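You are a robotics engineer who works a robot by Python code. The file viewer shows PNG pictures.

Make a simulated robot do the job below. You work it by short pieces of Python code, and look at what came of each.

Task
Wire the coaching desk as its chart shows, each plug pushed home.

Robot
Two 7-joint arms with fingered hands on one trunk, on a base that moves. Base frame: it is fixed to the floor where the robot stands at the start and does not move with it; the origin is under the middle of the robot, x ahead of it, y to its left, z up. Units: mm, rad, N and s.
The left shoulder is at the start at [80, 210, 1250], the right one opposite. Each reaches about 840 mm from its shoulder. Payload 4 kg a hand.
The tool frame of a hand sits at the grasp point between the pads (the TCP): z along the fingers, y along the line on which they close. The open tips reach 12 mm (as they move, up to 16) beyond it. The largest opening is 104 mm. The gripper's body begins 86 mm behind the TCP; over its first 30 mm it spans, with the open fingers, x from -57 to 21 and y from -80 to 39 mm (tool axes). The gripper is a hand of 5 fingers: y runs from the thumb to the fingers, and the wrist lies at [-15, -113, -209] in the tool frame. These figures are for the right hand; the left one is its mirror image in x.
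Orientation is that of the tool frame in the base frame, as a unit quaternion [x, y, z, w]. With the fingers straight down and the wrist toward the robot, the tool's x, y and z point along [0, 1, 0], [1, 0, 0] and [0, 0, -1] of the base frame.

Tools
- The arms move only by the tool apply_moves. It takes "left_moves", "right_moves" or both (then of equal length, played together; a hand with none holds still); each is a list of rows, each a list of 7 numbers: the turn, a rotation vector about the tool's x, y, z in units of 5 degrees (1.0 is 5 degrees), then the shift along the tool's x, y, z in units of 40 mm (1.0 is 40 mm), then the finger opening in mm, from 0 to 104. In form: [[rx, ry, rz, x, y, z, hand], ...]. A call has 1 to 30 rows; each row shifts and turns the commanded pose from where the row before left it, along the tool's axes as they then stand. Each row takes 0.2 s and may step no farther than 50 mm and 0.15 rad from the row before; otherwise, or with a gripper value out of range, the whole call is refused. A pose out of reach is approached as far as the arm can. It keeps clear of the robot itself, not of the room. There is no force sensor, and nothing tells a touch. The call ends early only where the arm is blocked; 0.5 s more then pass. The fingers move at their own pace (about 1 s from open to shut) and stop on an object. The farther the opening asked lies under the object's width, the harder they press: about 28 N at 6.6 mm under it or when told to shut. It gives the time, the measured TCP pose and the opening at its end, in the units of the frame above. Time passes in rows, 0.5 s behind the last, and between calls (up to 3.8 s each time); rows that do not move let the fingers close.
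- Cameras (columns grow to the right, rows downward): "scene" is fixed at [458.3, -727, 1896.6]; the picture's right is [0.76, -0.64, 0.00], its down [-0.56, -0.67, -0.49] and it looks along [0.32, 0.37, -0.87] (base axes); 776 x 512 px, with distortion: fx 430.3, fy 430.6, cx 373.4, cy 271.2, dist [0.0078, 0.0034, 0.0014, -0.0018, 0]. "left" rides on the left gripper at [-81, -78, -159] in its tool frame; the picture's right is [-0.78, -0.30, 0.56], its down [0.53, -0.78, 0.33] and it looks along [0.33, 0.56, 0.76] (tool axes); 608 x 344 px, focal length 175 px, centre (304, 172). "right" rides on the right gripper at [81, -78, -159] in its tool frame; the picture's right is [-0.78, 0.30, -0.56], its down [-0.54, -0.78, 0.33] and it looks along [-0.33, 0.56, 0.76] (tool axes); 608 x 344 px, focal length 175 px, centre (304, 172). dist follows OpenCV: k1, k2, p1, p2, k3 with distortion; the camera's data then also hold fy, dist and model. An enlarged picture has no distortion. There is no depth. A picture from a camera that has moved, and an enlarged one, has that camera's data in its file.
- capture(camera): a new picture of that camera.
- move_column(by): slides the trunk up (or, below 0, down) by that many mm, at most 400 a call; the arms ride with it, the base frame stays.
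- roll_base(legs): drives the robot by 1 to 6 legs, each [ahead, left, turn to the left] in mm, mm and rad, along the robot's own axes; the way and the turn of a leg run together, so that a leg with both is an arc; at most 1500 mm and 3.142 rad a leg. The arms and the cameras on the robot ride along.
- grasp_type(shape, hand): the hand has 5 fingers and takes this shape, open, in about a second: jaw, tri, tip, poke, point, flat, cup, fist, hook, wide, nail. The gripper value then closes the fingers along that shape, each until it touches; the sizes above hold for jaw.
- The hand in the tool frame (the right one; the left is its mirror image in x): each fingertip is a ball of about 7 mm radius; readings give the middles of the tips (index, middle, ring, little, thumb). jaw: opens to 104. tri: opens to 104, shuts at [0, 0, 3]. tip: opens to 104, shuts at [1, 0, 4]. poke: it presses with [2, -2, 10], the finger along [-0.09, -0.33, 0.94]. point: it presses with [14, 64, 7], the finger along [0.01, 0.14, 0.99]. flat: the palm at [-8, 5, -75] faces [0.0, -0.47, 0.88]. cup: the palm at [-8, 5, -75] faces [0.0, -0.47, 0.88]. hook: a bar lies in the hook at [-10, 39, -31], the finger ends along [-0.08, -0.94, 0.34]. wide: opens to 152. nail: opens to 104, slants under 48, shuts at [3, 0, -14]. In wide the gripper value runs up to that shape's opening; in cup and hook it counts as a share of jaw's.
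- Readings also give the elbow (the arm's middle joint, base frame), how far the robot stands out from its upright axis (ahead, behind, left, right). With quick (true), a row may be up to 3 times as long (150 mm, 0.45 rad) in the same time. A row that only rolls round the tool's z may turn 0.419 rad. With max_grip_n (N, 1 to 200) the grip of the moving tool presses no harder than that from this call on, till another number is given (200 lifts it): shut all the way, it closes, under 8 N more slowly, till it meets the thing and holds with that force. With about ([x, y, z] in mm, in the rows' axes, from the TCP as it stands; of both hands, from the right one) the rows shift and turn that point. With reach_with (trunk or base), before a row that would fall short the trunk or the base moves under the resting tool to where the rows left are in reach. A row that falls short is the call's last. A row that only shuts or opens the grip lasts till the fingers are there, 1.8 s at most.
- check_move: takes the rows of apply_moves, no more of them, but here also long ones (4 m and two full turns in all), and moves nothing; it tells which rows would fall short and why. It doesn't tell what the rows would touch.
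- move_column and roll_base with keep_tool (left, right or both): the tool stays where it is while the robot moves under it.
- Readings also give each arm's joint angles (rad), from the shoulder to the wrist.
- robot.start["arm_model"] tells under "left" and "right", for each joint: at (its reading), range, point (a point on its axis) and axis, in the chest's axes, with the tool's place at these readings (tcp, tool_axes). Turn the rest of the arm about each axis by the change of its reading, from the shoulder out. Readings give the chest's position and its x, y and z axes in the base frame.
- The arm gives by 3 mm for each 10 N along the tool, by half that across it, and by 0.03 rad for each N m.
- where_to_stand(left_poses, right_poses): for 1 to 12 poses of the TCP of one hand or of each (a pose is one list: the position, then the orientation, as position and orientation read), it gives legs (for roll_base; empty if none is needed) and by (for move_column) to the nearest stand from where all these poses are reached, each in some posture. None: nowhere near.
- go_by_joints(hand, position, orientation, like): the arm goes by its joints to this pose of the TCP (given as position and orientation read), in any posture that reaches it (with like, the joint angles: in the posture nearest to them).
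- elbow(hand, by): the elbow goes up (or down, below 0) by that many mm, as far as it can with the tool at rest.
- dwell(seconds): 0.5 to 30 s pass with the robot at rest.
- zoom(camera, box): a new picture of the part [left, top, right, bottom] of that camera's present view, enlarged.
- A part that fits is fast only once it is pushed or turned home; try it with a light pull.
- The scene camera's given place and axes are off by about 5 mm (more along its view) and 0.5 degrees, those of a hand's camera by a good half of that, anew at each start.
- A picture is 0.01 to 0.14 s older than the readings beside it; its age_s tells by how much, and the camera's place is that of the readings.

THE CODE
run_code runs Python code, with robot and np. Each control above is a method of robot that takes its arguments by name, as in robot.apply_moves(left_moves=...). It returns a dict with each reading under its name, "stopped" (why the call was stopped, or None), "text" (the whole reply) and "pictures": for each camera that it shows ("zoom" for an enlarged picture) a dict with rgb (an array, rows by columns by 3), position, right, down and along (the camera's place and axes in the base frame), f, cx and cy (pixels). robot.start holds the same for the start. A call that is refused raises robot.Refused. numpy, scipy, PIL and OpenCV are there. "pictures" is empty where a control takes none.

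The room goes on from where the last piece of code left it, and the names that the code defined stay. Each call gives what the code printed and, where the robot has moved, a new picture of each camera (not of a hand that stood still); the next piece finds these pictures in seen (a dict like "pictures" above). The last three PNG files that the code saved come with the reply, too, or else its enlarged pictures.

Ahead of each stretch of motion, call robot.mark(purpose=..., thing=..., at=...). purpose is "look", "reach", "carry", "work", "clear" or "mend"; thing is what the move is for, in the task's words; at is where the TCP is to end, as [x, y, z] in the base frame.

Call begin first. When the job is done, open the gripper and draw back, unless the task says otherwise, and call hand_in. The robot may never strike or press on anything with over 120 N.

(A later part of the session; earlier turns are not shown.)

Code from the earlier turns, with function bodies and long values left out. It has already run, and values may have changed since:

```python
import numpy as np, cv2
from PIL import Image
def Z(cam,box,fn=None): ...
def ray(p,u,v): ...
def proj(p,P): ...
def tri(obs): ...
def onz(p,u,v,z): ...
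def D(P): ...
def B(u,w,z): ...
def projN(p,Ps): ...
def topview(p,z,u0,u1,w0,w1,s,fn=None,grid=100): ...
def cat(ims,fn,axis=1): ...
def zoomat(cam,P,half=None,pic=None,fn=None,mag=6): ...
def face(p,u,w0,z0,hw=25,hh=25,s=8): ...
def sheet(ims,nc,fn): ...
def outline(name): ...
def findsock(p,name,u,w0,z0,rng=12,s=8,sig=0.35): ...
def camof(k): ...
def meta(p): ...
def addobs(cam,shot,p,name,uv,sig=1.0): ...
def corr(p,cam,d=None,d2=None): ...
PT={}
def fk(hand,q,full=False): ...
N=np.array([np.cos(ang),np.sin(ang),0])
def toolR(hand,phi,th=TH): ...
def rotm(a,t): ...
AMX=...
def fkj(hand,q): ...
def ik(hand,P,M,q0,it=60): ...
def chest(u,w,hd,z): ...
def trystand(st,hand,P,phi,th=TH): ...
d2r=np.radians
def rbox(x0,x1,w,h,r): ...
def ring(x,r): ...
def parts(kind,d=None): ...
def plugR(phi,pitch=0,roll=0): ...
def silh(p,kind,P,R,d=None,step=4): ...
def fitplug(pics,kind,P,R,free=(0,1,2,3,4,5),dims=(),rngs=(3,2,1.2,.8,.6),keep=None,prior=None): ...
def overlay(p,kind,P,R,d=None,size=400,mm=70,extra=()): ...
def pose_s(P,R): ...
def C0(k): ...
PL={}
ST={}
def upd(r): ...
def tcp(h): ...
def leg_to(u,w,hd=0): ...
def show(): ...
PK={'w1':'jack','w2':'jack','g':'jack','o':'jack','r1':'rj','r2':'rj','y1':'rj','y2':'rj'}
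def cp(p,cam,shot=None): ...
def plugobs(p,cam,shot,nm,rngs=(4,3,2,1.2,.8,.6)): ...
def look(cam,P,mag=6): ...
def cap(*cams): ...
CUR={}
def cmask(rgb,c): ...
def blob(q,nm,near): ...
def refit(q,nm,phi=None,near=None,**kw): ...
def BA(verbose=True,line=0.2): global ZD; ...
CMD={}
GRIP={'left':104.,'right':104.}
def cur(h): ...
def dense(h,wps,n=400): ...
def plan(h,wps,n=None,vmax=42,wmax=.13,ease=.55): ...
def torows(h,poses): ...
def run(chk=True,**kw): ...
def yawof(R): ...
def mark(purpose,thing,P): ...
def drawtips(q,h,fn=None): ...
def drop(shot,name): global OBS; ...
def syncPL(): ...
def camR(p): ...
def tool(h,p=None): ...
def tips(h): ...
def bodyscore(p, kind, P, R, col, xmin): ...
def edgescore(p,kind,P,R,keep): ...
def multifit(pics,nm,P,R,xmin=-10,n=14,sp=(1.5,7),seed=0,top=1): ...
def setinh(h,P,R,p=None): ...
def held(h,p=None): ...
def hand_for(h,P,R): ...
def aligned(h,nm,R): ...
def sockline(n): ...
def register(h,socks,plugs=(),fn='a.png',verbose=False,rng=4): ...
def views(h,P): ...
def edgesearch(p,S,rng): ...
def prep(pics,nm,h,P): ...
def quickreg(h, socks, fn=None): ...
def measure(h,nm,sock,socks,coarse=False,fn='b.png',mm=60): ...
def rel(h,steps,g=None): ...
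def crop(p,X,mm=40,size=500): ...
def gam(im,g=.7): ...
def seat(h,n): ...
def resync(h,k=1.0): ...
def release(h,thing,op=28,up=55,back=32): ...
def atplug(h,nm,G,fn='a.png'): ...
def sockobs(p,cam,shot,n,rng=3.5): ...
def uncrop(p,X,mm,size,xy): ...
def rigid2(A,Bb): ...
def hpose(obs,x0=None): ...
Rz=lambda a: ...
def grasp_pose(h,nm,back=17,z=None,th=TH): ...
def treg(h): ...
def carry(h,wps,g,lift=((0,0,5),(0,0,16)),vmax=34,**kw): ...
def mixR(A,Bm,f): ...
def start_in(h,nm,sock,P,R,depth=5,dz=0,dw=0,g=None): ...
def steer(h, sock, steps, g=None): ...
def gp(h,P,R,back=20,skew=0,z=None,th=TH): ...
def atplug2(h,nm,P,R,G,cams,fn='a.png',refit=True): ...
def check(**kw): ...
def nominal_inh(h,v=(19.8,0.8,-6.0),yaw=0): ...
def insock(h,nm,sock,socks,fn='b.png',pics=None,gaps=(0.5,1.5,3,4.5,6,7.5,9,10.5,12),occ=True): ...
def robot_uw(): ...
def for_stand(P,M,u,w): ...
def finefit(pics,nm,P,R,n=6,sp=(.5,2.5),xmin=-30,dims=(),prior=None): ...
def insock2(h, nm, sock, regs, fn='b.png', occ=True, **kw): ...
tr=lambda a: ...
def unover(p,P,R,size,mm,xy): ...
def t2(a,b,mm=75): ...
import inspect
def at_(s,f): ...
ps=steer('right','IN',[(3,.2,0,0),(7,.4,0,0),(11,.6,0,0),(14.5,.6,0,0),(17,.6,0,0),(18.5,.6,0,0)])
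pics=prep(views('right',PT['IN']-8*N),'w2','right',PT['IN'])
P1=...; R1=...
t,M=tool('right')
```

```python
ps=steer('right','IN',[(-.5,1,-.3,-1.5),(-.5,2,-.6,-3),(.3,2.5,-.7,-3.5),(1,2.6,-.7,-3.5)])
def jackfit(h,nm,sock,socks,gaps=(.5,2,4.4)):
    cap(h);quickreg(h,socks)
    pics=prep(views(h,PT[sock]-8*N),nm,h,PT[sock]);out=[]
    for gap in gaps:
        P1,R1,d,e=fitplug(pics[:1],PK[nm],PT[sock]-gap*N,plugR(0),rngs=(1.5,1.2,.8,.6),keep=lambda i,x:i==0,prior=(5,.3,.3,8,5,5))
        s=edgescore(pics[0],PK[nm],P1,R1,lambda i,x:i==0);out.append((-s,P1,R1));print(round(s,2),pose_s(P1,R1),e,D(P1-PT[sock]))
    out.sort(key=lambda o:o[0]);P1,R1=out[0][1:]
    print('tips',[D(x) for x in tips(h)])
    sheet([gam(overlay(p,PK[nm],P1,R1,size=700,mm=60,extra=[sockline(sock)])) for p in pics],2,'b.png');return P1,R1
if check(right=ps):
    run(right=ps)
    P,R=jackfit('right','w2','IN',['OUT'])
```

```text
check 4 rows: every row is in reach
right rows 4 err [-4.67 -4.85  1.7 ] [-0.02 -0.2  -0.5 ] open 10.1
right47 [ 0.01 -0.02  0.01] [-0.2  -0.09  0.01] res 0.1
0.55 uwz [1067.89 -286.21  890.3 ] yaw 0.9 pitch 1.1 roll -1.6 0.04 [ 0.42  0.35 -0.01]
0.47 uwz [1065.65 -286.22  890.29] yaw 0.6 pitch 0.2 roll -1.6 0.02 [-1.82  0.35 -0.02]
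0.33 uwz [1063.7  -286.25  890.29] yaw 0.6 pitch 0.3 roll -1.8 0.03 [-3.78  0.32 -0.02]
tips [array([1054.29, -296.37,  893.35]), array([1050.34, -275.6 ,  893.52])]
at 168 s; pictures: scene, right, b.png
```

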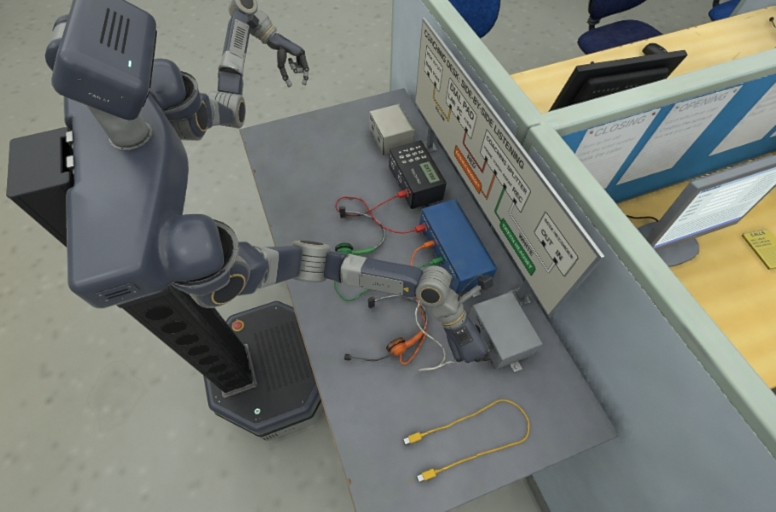

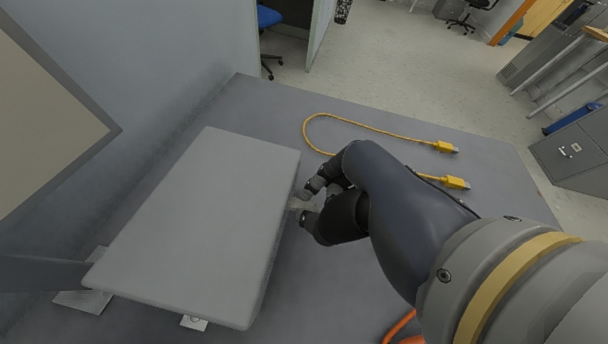

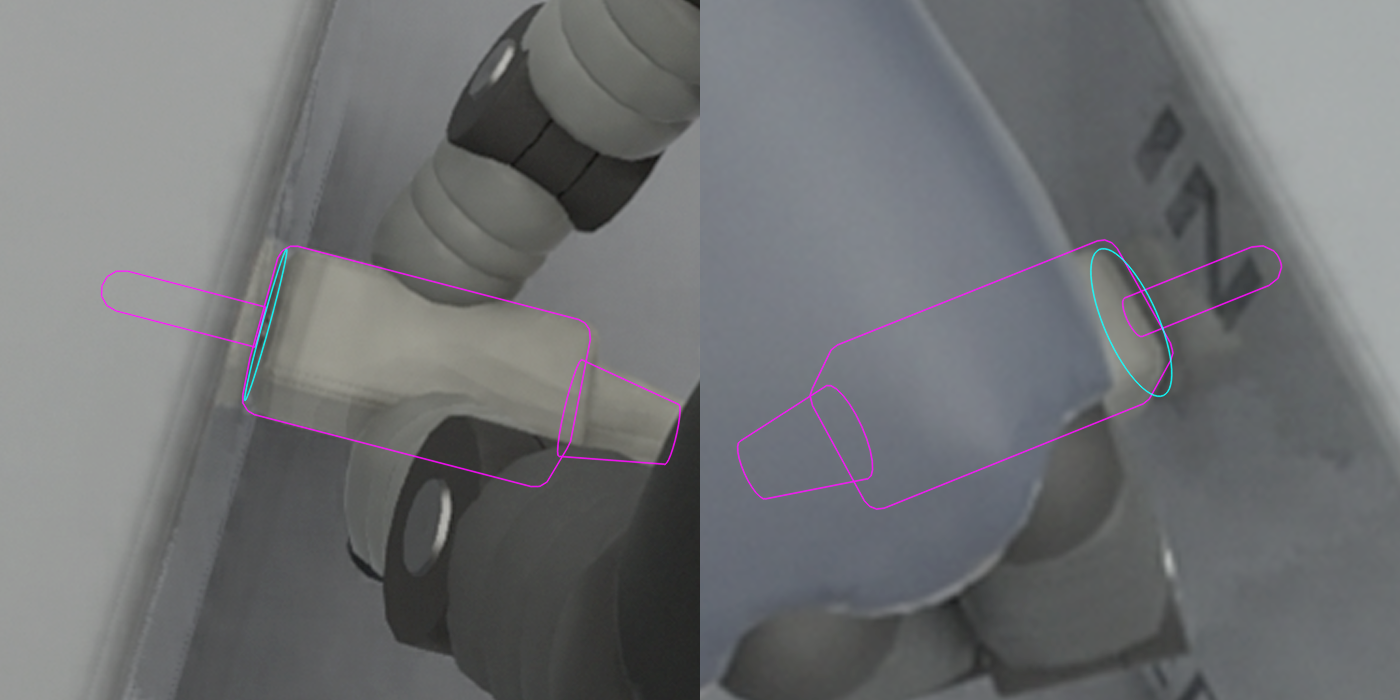

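```python
ps=steer('right','IN',[(-2.5,-1.2,.4,1),(-5,-2.6,.8,2),(-7,-3.4,1,2.8),(-8.3,-3.6,1,3)])
mark('work','light pull on the white plug in IN',ps[-1][0])
if check(right=ps):
    run(right=ps)
    P,R=jackfit('right','w2','IN',['OUT'],gaps=(.3,1,2))
```

```text
check 4 rows: every row is in reach
right rows 4 err [ 0.01  0.04 -0.1 ] [-0.25 -0.2  -0.07] open 10.0
right48 [ 0.02  0.07 -0.03] [ 0.99 -0.15  0.22] res 0.3
0.55 uwz [1067.46 -286.55  890.32] yaw -2.3 pitch -6.8 roll 1.2 0.06 [-0.01  0.02  0.01]
0.54 uwz [1067.18 -286.57  890.32] yaw -0.1 pitch -1.5 roll 2.6 0.05 [-0.29  0.    0.01]
0.47 uwz [1066.08 -286.58  890.32] yaw 0.3 pitch -0.6 roll 2.2 0.04 [-1.39 -0.01  0.01]
tips [array([1053.91, -295.91,  893.83]), array([1050.81, -275.85,  894.27])]
at 169 s; pictures: scene, right, b.png
```

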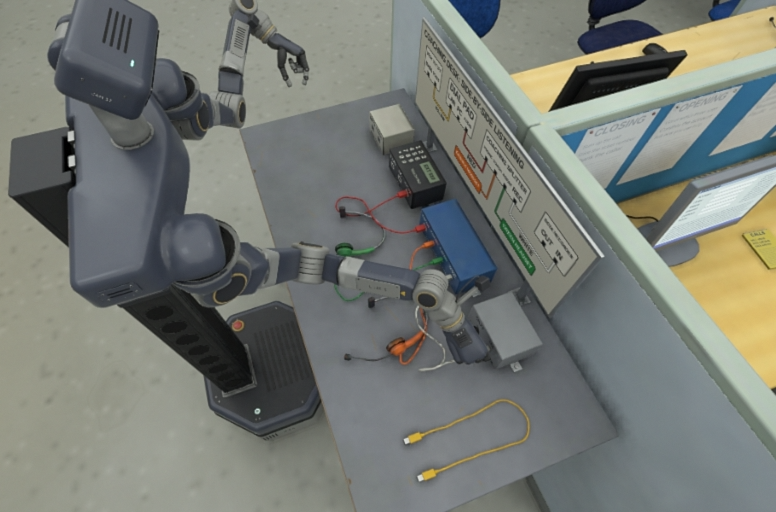

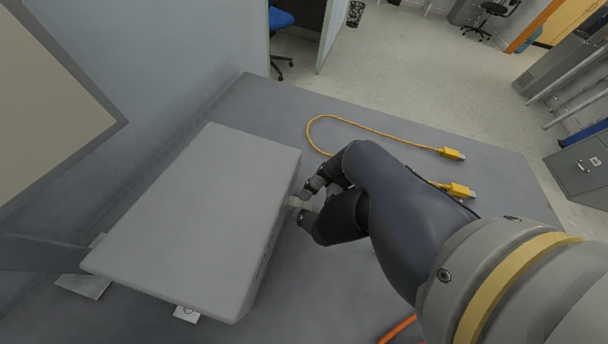

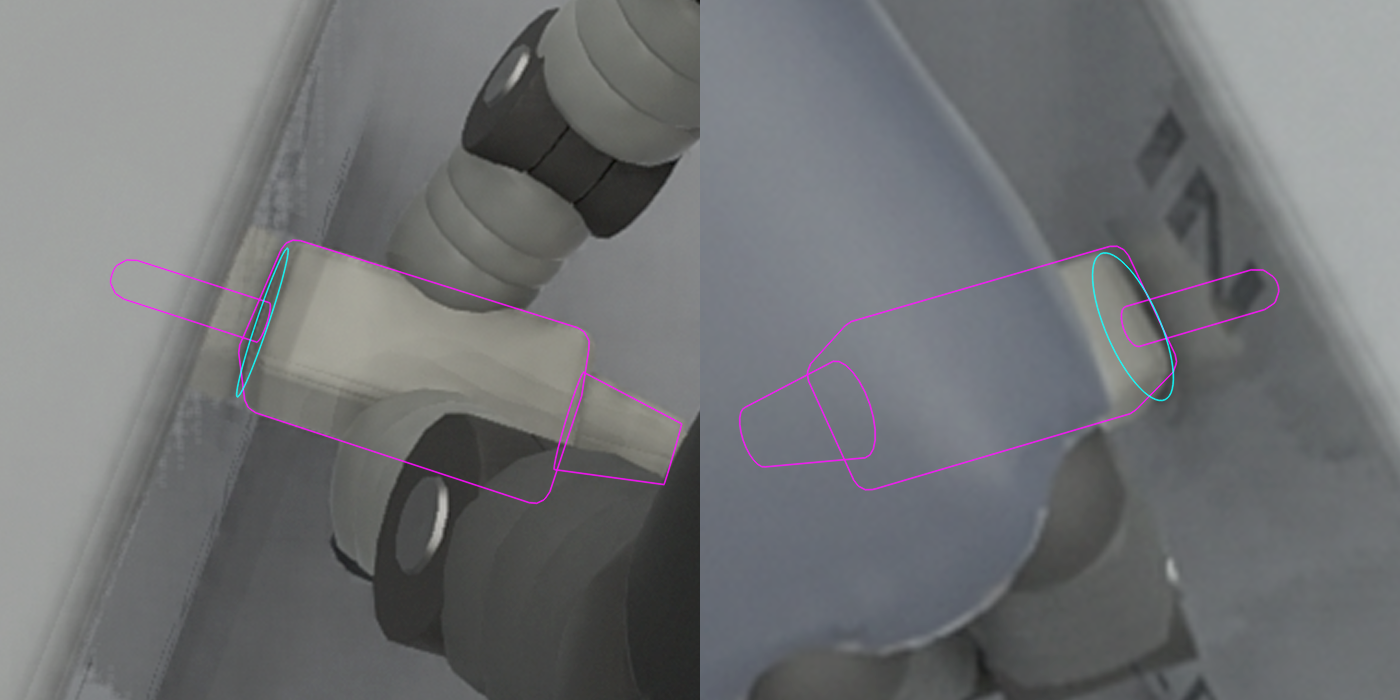

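```python
for k in PL: print(k,pose_s(*PL[k][:2]))
print({k:ST[k] for k in ST if 'joint' in k or 'elbow' in k or 'base' in k or 'chest' in k})
```

```text
y1 uwz [ 808.1  -408.89  856.5 ] yaw 178.5 pitch -0.0 roll 0.0
y2 uwz [ 807.12 -489.    856.5 ] yaw 179.1 pitch -0.0 roll 0.0
{'left_joint angles': [1.171, 0.983, -0.12, 1.004, 1.007, -2.021, -0.658], 'left_elbow': [789.5, 307.4, 1063.4], 'right_joint angles': [-0.438, 0.731, 1.121, 1.368, -0.965, -0.984, 1.168], 'right_elbow': [677.6, -225.5, 1017.8], 'chest position': [487.8, -35.3, 1248.3], 'chest axes': [[0.9384, -0.3456, -0.0023], [0.3456, 0.9384, -0.0011], [0.0025, 0.0003, 1.0]], "right joints allow a turn about the tool's z of": [2.269, -4.189], "left joints allow a turn about the tool's z of": [0.698, -2.793]}
at 169 s; pictures: none, as the robot has not moved
```

```python
print(AMX['left']['range'] if 'range' in AMX['left'] else AMX['left'].keys())
for u,w in [(450,-150),(450,-220),(450,-300),(440,-400)]:
    for z in (1249,):
        print(u,w,z)
        for h,Pq,phi in [('left',B(828,-409,862),-np.pi),('right',B(827,-489,862),np.pi),('left',B(800,-330,1000),-np.pi*.8)]:
            q,e,el=trystand((u,w,0,z),h,Pq,phi);print('  ',h,np.round(q,2),e,el)
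```

```text
dict_keys(['a', 'p', 'at', 'tcp', 'M', 'lo', 'hi'])
450 -150 1249
   left [-0.69  1.07 -0.09  0.25  0.92 -1.31 -0.9 ] 0.0 [ 723.61 -100.03 1089.49]
   right [ 1.    1.06 -1.46  0.86  1.72 -1.85 -1.49] 0.0 [ 651.3  -588.14 1100.4 ]
   left [-0.36  0.6  -0.4   1.61  0.74 -1.49  0.21] 0.0 [674.19  13.88 991.66]
450 -220 1249
   left [-0.47  0.84 -0.35  0.69  1.07 -1.45 -0.78] 0.0 [ 717.89  -99.2  1035.76]
   right [ 0.97  0.99 -1.46  1.04  1.72 -1.77 -1.3 ] 0.0 [ 650.96 -646.26 1083.31]
   left [-0.13  0.51 -0.46  1.77  0.83 -1.59  0.14] 0.0 [657.68 -16.55 978.81]
450 -300 1249
   left [-0.2   0.7  -0.52  0.96  1.14 -1.56 -0.76] 0.0 [ 706.21 -115.47 1009.71]
   right [ 0.87  0.89 -1.39  1.17  1.65 -1.71 -1.11] 0.0 [ 660.52 -698.32 1058.42]
   left [ 0.21  0.45 -0.58  1.88  0.98 -1.7   0.03] 0.0 [637.49 -53.94 971.98]
440 -400 1249
   left [ 0.13  0.65 -0.69  1.1   1.2  -1.69 -0.85] 0.0 [ 682.62 -153.93 1001.11]
   right [ 0.6   0.79 -1.21  1.17  1.53 -1.65 -0.94] 0.0 [ 678.23 -741.92 1033.87]
   left [ 0.79  0.56 -0.92  1.88  1.27 -1.72 -0.1 ] 0.0 [611.86 -71.83 989.19]
at 169 s; pictures: none, as the robot has not moved
```

```python
for h in ('left','right'): print(h,np.round(AMX[h]['lo'],2),np.round(AMX[h]['hi'],2))
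cap('scene')
topview(cp(CUR['scene'],'scene'),855,620,1260,-620,720,1.1,'t.png',True)
```

```text
left [-1.87 -1.15 -2.57  0.03 -2.86 -2.01 -3.  ] [1.87 2.16 2.57 2.57 2.86 2.01 3.  ]
right [-1.87 -1.15 -2.57  0.03 -2.86 -2.01 -3.  ] [1.87 2.16 2.57 2.57 2.86 2.01 3.  ]
at 169 s; pictures: t.png
```

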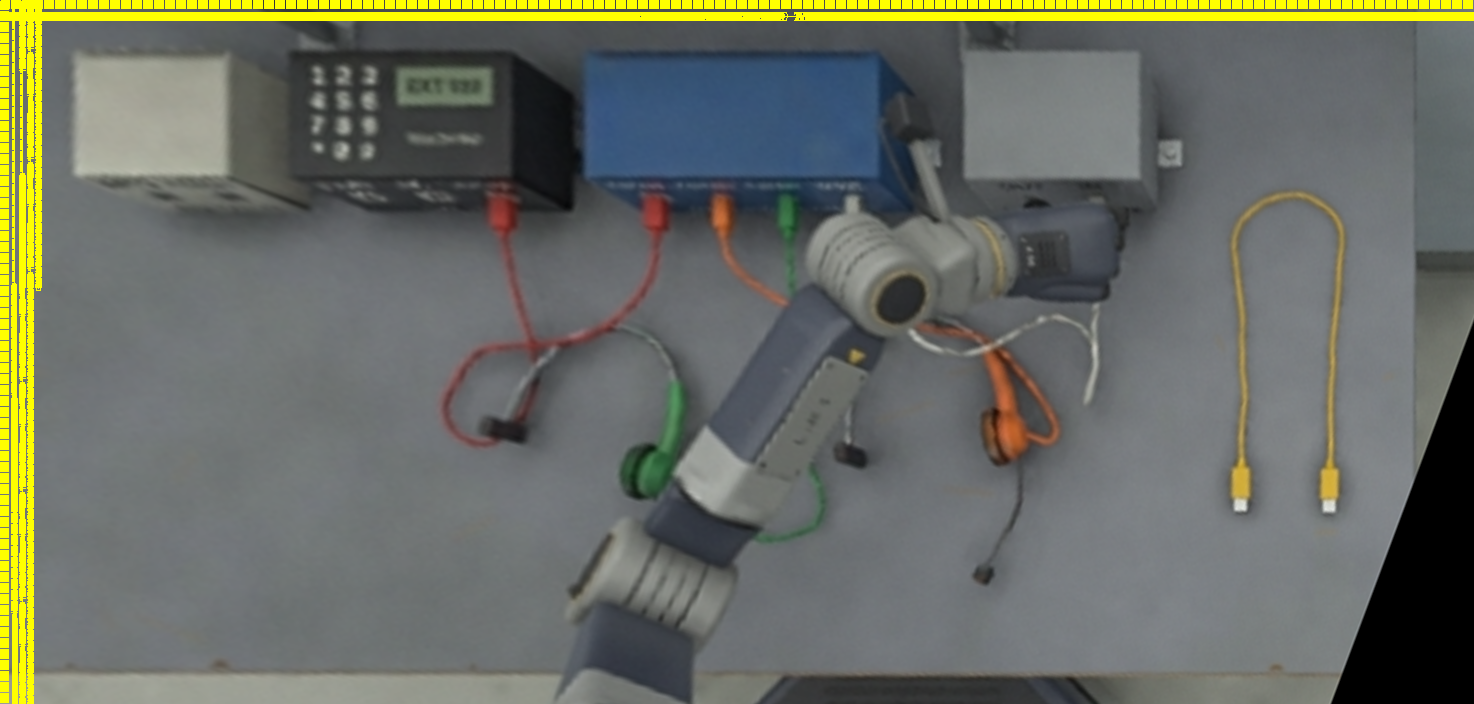

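```python
ps=steer('right','IN',[(-1.3,0,0,0),(-2.6,0,0,0)])
if check(right=ps):
    run(right=ps)
    P,R=jackfit('right','w2','IN',['OUT'],gaps=(.3,1,2))
```

```text
check 2 rows: every row is in reach
right rows 2 err [ 0.66 -0.15 -0.1 ] [-0.16 -0.19  0.07] open 12.1
right49 [ 0.01  0.02 -0.01] [ 0.23 -0.1   0.1 ] res 0.1
0.58 uwz [1066.92 -286.24  890.3 ] yaw -5.4 pitch -7.2 roll 3.6 0.04 [-0.55  0.33 -0.01]
0.59 uwz [1066.88 -286.22  890.31] yaw -2.6 pitch -0.8 roll 4.5 0.04 [-0.6   0.35  0.  ]
0.58 uwz [1066.94 -286.21  890.32] yaw -2.7 pitch -1.3 roll 4.4 0.05 [-0.53  0.36  0.01]
tips [array([1054.27, -295.06,  894.35]), array([1051.35, -274.51,  894.68])]
at 171 s; pictures: scene, b.png
```

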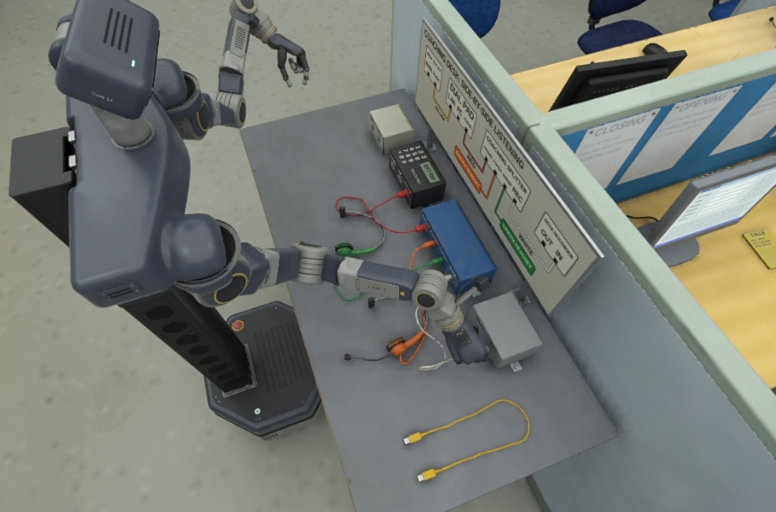

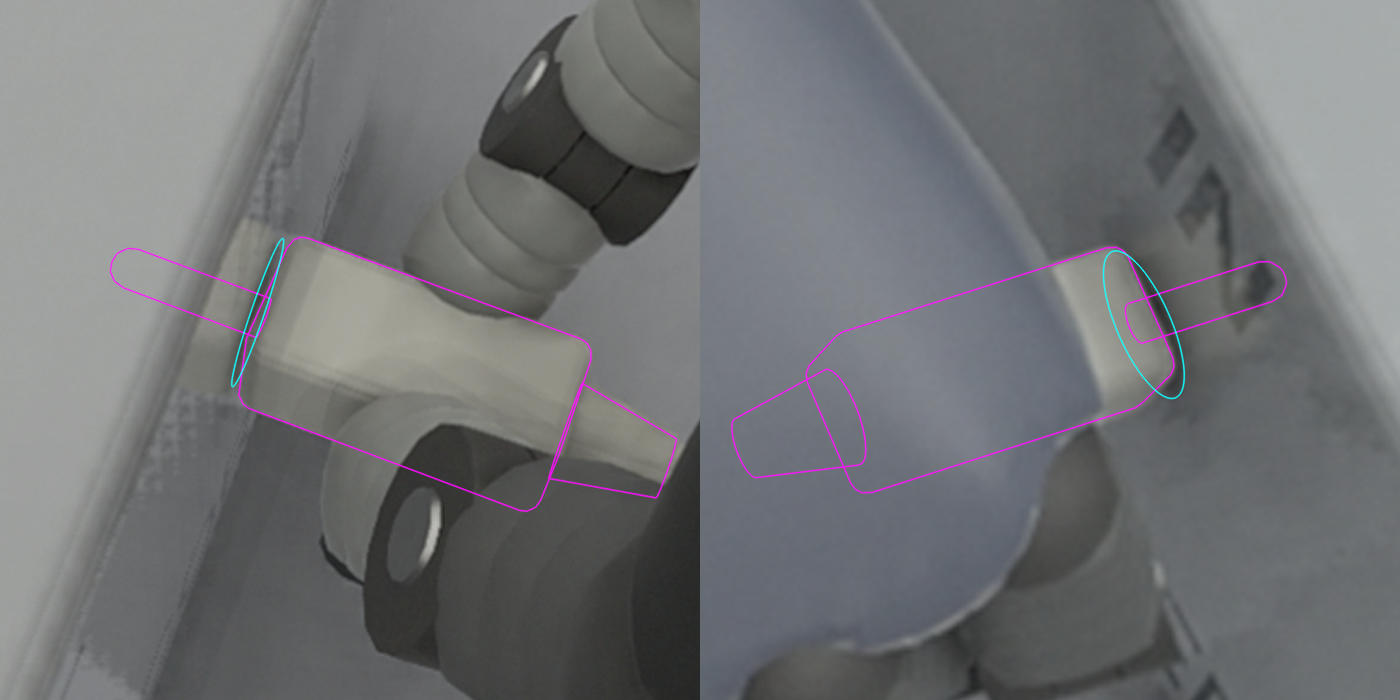

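```python
P0,M=CMD['right'];op=30
ps=[(P0+B(1,-.5,0),M,14),(P0+B(1,-.5,0),M,24),(P0+B(0,-.5,2),M,28),(P0+B(-4,-.5,12),M,28),(P0+B(-14,0,32),M,28)]
CM=CMD['right'];G0=GRIP['right'];CMD['right']=ps[-1][:2];GRIP['right']=28.
E=B(852,-208,1000)
ps+=plan('right',[(B(995,-282,975),toolR('right',d2r(12)),30),(B(915,-250,1010),toolR('right',d2r(85)),30),(E,toolR('right',d2r(165)),30)],vmax=40)
CMD['right']=CM;GRIP['right']=G0
print(len(ps))
mark('clear','white plug in IN',E)
print(robot.check_move(right_moves=torows('right',ps[:30]))['text'][:600])
```

```text
31
every row is in reach
right fingertips at the last pose, as now bent (base frame): [[733.0, -479.0, 997.0], [757.0, -513.0, 1046.0], [770.0, -525.0, 1044.0], [780.0, -534.0, 1042.0], [722.0, -497.0, 997.0]]
at 171 s; pictures: scene
```

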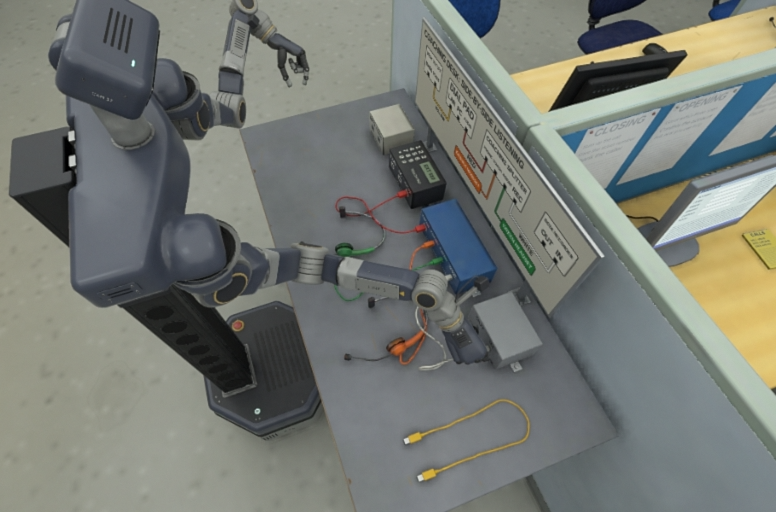

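```python
ps=ps[:5];CM=CMD['right'];G0=GRIP['right'];CMD['right']=ps[-1][:2];GRIP['right']=28.
ps+=plan('right',[(B(995,-282,975),toolR('right',d2r(12)),30),(B(915,-250,1010),toolR('right',d2r(85)),30),(E,toolR('right',d2r(160)),30)],n=25)
CMD['right']=CM;GRIP['right']=G0
if check(right=ps):
    run(right=ps)
    cap('right','scene')
    pics=prep([cp(look('scene',PT['IN']-8*N),'scene')],'w2',None,PT['IN'])
    P1,R1,d,e=fitplug(pics,'jack',PT['IN']-.6*N,plugR(0),rngs=(1.5,1.2,.8,.6),keep=lambda i,x:i==0,prior=(5,.3,.3,3,3,5));print(pose_s(P1,R1),e,D(P1-PT['IN']))
    Image.fromarray(gam(overlay(pics[0],'jack',P1,R1,size=600,mm=70,extra=[sockline('IN')]))).save('b.png')
    topview(cp(CUR['scene'],'scene'),855,620,1260,-620,720,1.1,'t.png')
```

```text
check 30 rows: every row is in reach
right rows 30 err [-2.08 -0.52 -1.1 ] [ 0.15 -0.36 -0.03] open 29.2
uwz [1066.84 -286.55  890.32] yaw 1.7 pitch -0.3 roll 1.0 0.09 [-0.63  0.02  0.  ]
at 178 s; pictures: scene, right, b.png, t.png
```

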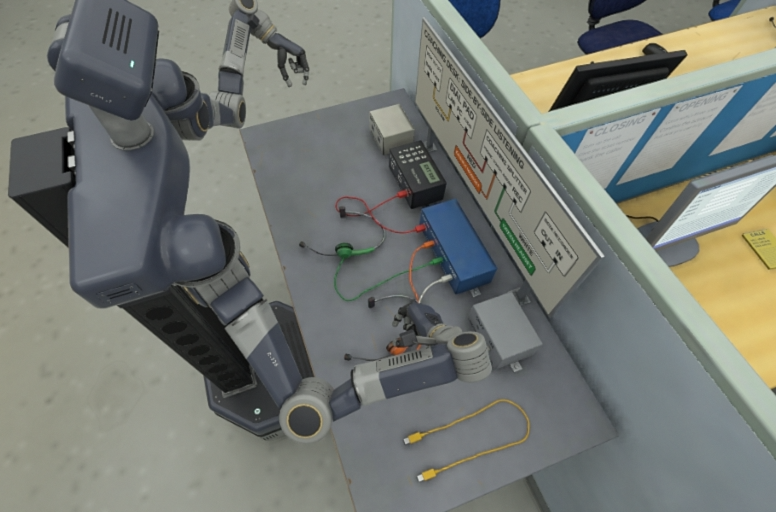

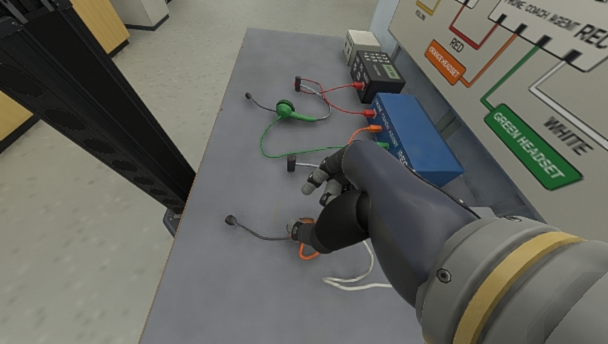

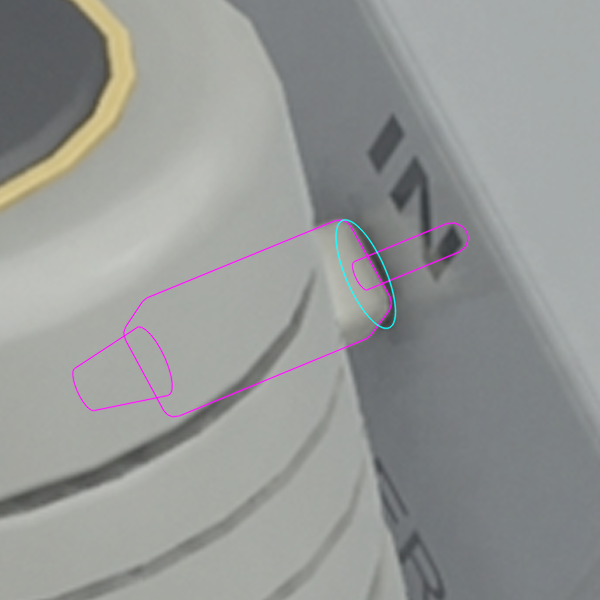

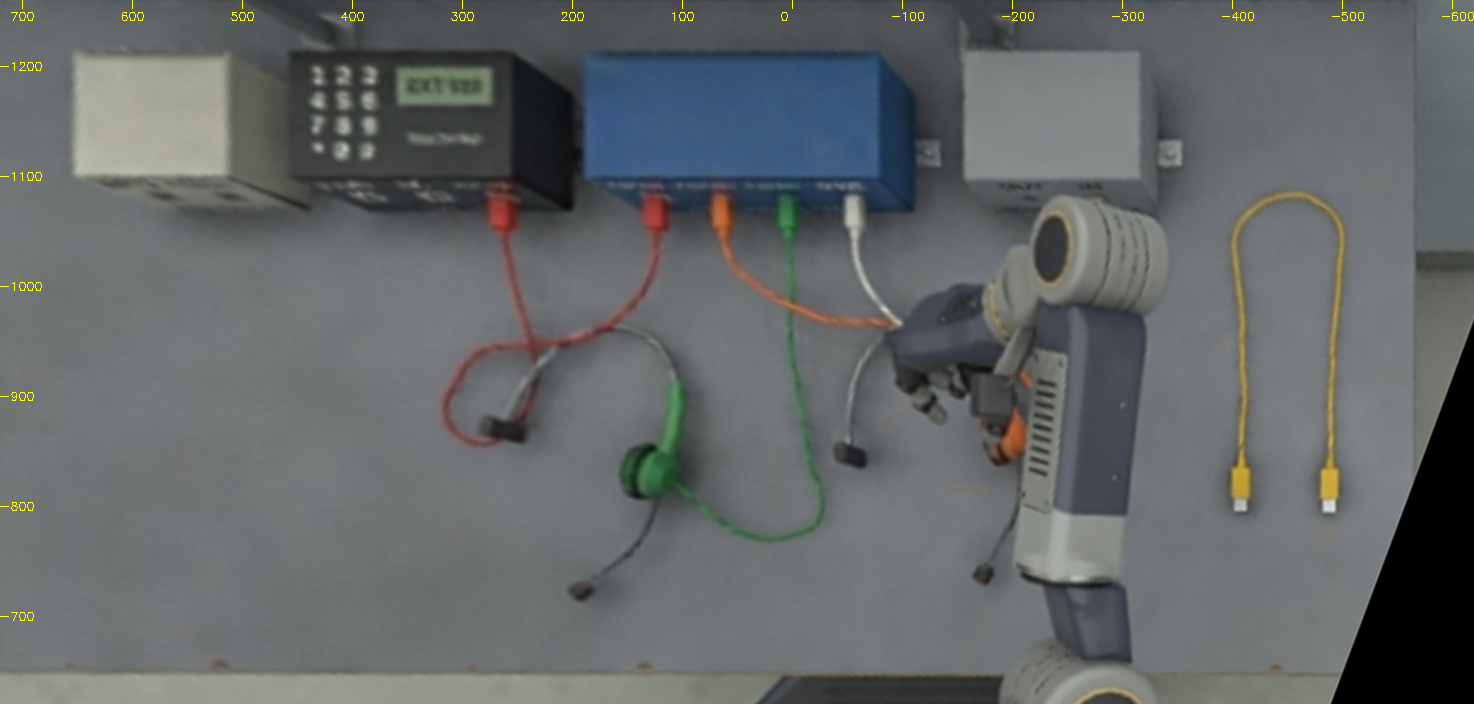

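```python
leg=leg_to(445,-300,0);print(leg)
Gy1,My1=gp('left',*PL['y1'][:2],back=20);print(D(Gy1))
mark('reach','yellow cord plug',Gy1)
r=upd(robot.roll_base(legs=[leg]));print(r['text'][:300],r['stopped'])
CMD.clear();print(robot_uw(),D(robot_uw()[0]))
resync('left');resync('right');print(D(CMD['left'][0]),D(CMD['right'][0]))
```

```text
[-24.44324503186998, -432.1515757596669, 0.0031888203491396983]
[ 830.03 -409.47  861.15]
time_s: 180.5
left_position: [867.7, -82.0, 1027.9]
left_orientation: [0.839, 0.479, -0.224, 0.13]
left_opening: 30.0
left_shape: tip
left_fingertips: [[-0.4, 22.3, 4.2], [9.3, -3.8, -48.5], [25.2, -7.2, -56.2], [35.6, -7.7, -61.9], [0.7, -22.9, 3.5]]
left_joint angles: [1.169, 0.983, -0.122, 1.002, None
(array([ 312.1, -437.5,    0. ]), np.float64(-0.41188906568346784)) [ 443.44 -303.6     0.  ]
[ 842.51  221.75 1027.51] [ 824.18 -646.1  1000.12]
at 181 s; pictures: scene, right, left
```

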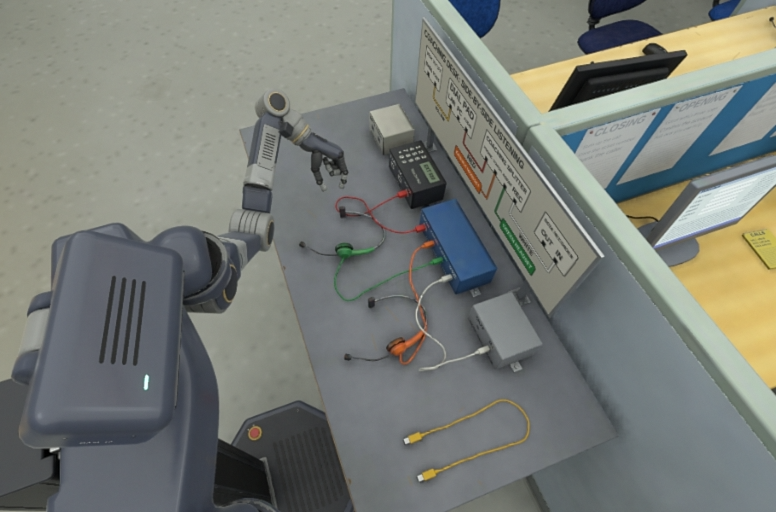

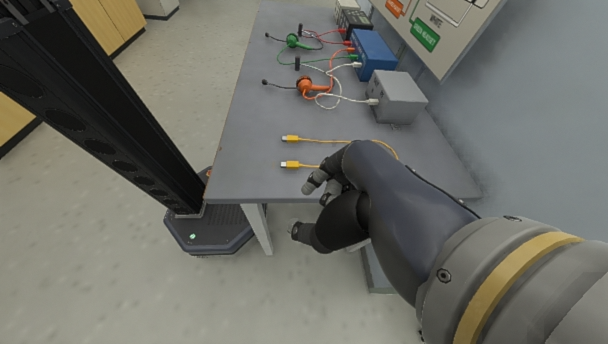

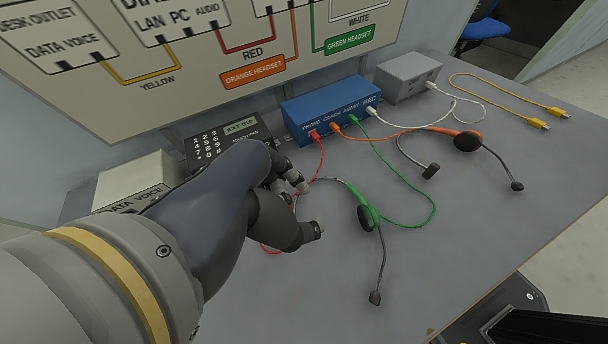

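```python
cap('scene','right','left')
ims=[]
for nm in ('y1','y2'):
    P,R=PL[nm][:2];c=P+R@[-10,0,0]
    pics=prep([cp(look(cam,c),cam) for cam in('scene','right')],nm,None,c)
    P2,R2,d,e=fitplug(pics[:1],'rj',P,R,free=(0,1,5),rngs=(3,2,1.2,.8,.6));print(nm,pose_s(P2,R2),e)
    ims+=[gam(overlay(q,'rj',P2,R2,size=450,mm=70)) for q in pics]
sheet(ims,4,'a.png')
topview(cp(CUR['scene'],'scene'),855,620,1260,-620,720,1.1,'t.png')
pz=cp(look('scene',B(860,-170,860),3),'scene');topview(pz,860,680,1100,-360,40,2.2,'t2.png',50)
```

```text
y1 uwz [ 808.07 -408.84  856.5 ] yaw 179.3 pitch -0.0 roll 0.0 0.12
y2 uwz [ 806.97 -489.02  856.5 ] yaw 179.1 pitch -0.0 roll 0.0 0.02
at 181 s; pictures: a.png, t.png, t2.png
```

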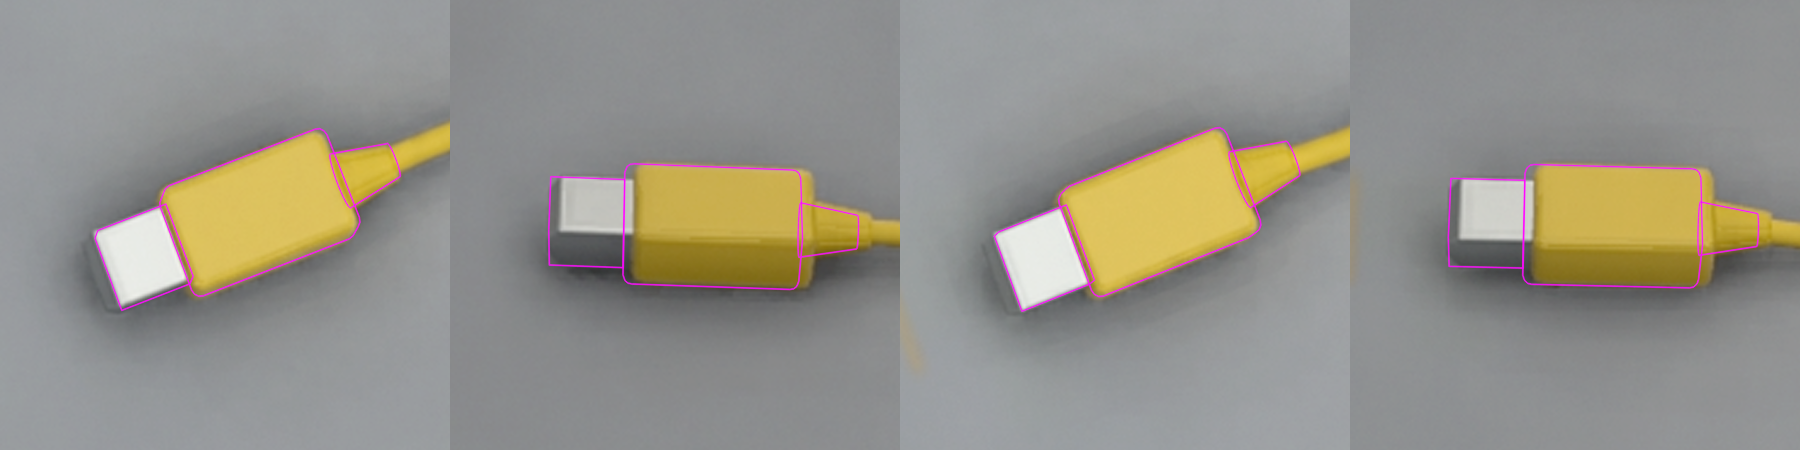

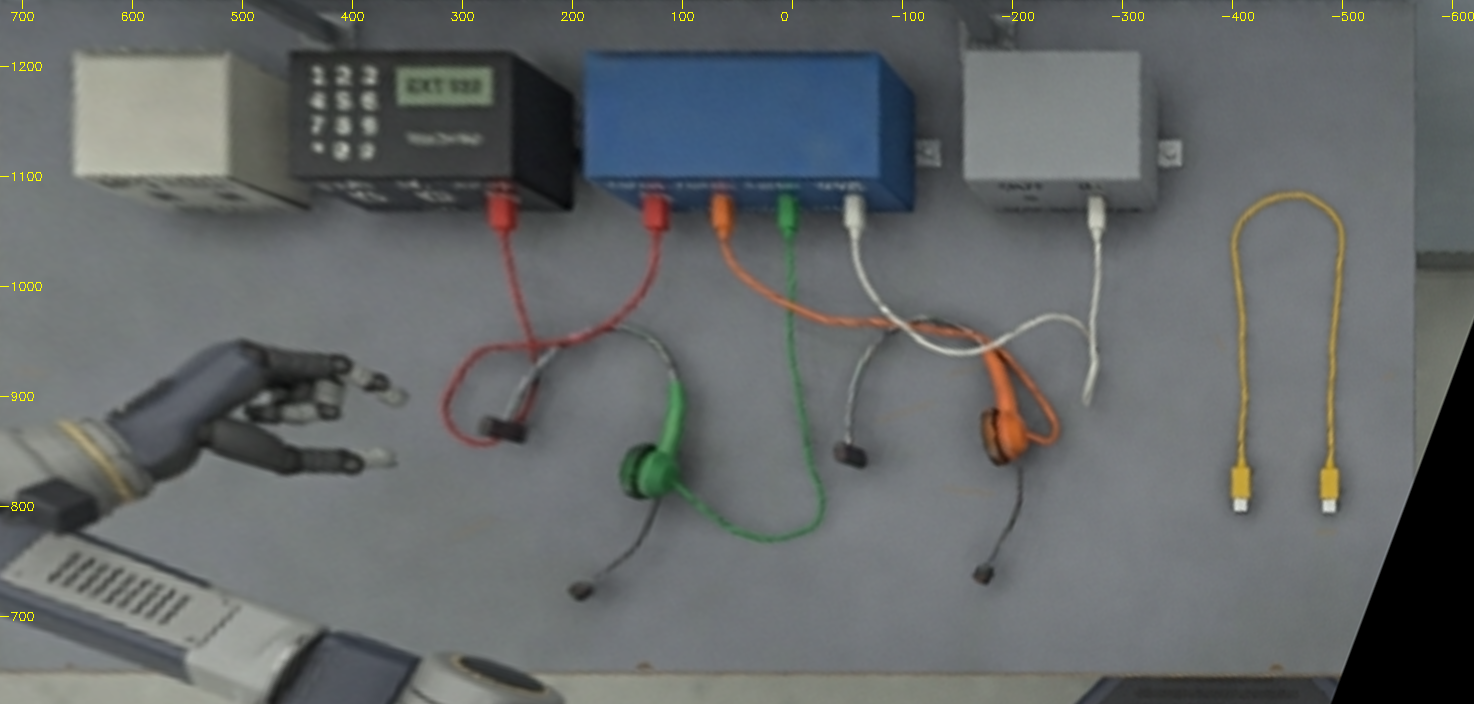

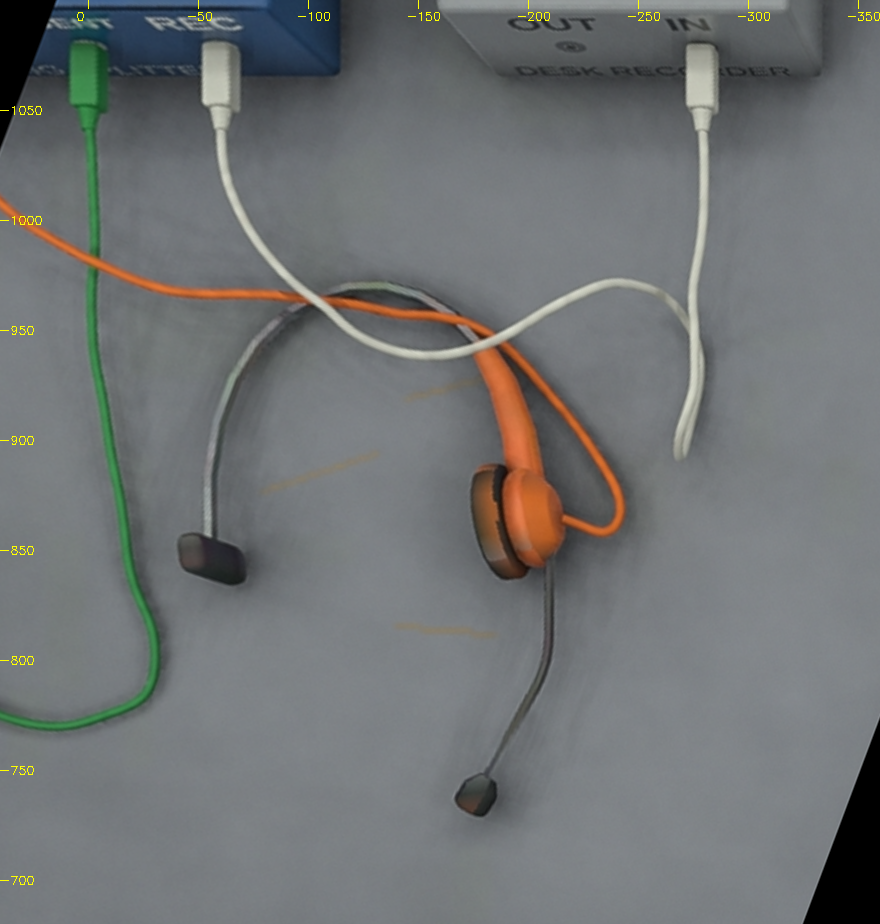

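```python
Py,Ry=PL['y1'][:2];G,MG=gp('left',Py,Ry,back=20)
print(np.degrees(yawof(Ry)))
wps=[(B(835,-100,1010),toolR('left',d2r(-135)),30),(G+B(0,25,75),toolR('left',d2r(-175)),30),(G+B(0,0,25),MG,30),(G+B(0,0,2.5),MG,30)]
ps=plan('left',wps,vmax=42);print(len(ps),[D(p[0]).round() for p in ps[-6:]])
mark('reach','yellow cord plug',G)
if check(left=ps):
    run(left=ps)
    P2,R2=atplug2('left','y1',Py,Ry,G,('left','scene','right'))
```

```text
178.47704560094914
20 [array([ 831., -330.,  965.]), array([ 830., -366.,  949.]), array([ 830., -395.,  924.]), array([ 830., -409.,  893.]), array([ 830., -409.,  872.]), array([ 830., -409.,  864.])]
check 20 rows: every row is in reach
left rows 20 err [-1.25 -4.31 -1.25] [-0.06  0.33 -0.21] open 30.0
cam [-0.27 -3.48  2.76] tcp [-1.25 -4.31  1.25]
seen from hand uwz [ 808.18 -408.94  856.5 ] yaw 178.8 pitch -0.0 roll 0.0 0.06 shift [ 0.07 -0.05  0.  ]
at 185 s; pictures: scene, left, a.png
```

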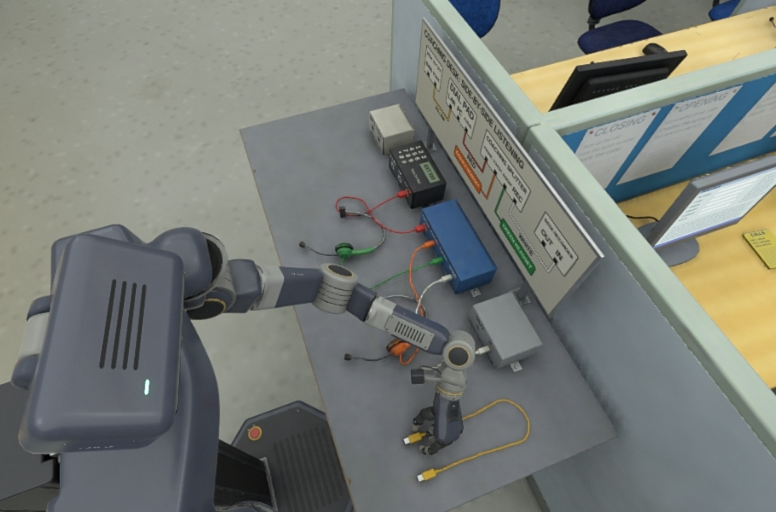

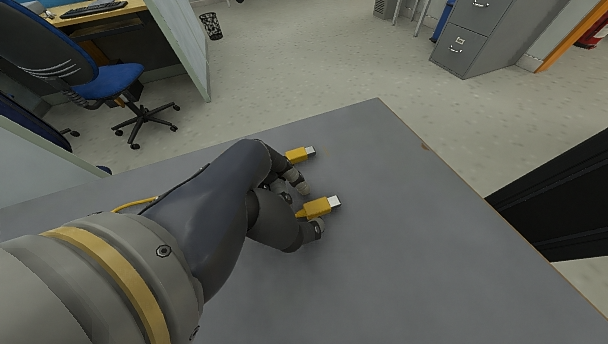

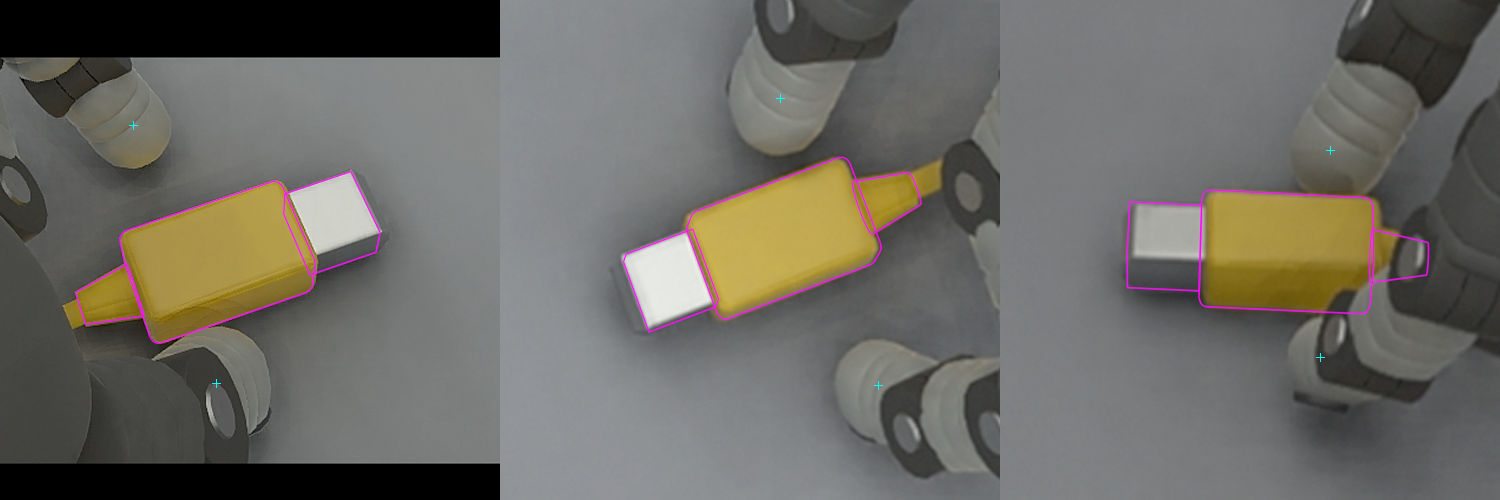

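```python
G2,MG2=gp('left',P2,R2,back=20)
t,Mt=tool('left');P0,M0=CMD['left'];dlt=G2-t;print(D(dlt))
ps=[(P0+dlt*.7,MG2,27),(P0+dlt,MG2,22),(P0+dlt,MG2,16),(P0+dlt,MG2,6)]
if check(left=ps):
    run(left=ps);cap('left');print('cam',D(tool('left')[0]-G2),'tips',[D(x) for x in tips('left')])
    c=P2+R2@[-14,0,0];pics=prep([cp(look(cam,c),cam) for cam in ('left','scene')],'y1','left',c)
    P3,R3,d,e=fitplug(pics[:1],'rj',P2,R2,free=(0,1,5),rngs=(3,2,1.2,.8,.6));print(pose_s(P3,R3),e)
    setinh('left',P3,R3)
    sheet([gam(overlay(q,'rj',P3,R3,size=500,mm=80,extra=[[t] for t in tips('left')])) for q in pics],2,'a.png')
```

```text
[ 0.35  3.57 -2.76]
check 4 rows: every row is in reach
left rows 4 err [ 0.36 -3.33 -0.49] [ 0.02 -0.28 -0.2 ] open 20.3
cam [ 1.82  0.85 -0.99] tips [array([ 828.54, -421.37,  859.52]), array([ 830.47, -396.9 ,  860.2 ])]
uwz [ 809.89 -408.01  856.5 ] yaw 175.9 pitch -0.0 roll 0.0 0.05
in hand [22.06 -0.08 -3.51] yaw -2.9 pitch 0.4 roll 0.0
at 186 s; pictures: scene, left, a.png
```

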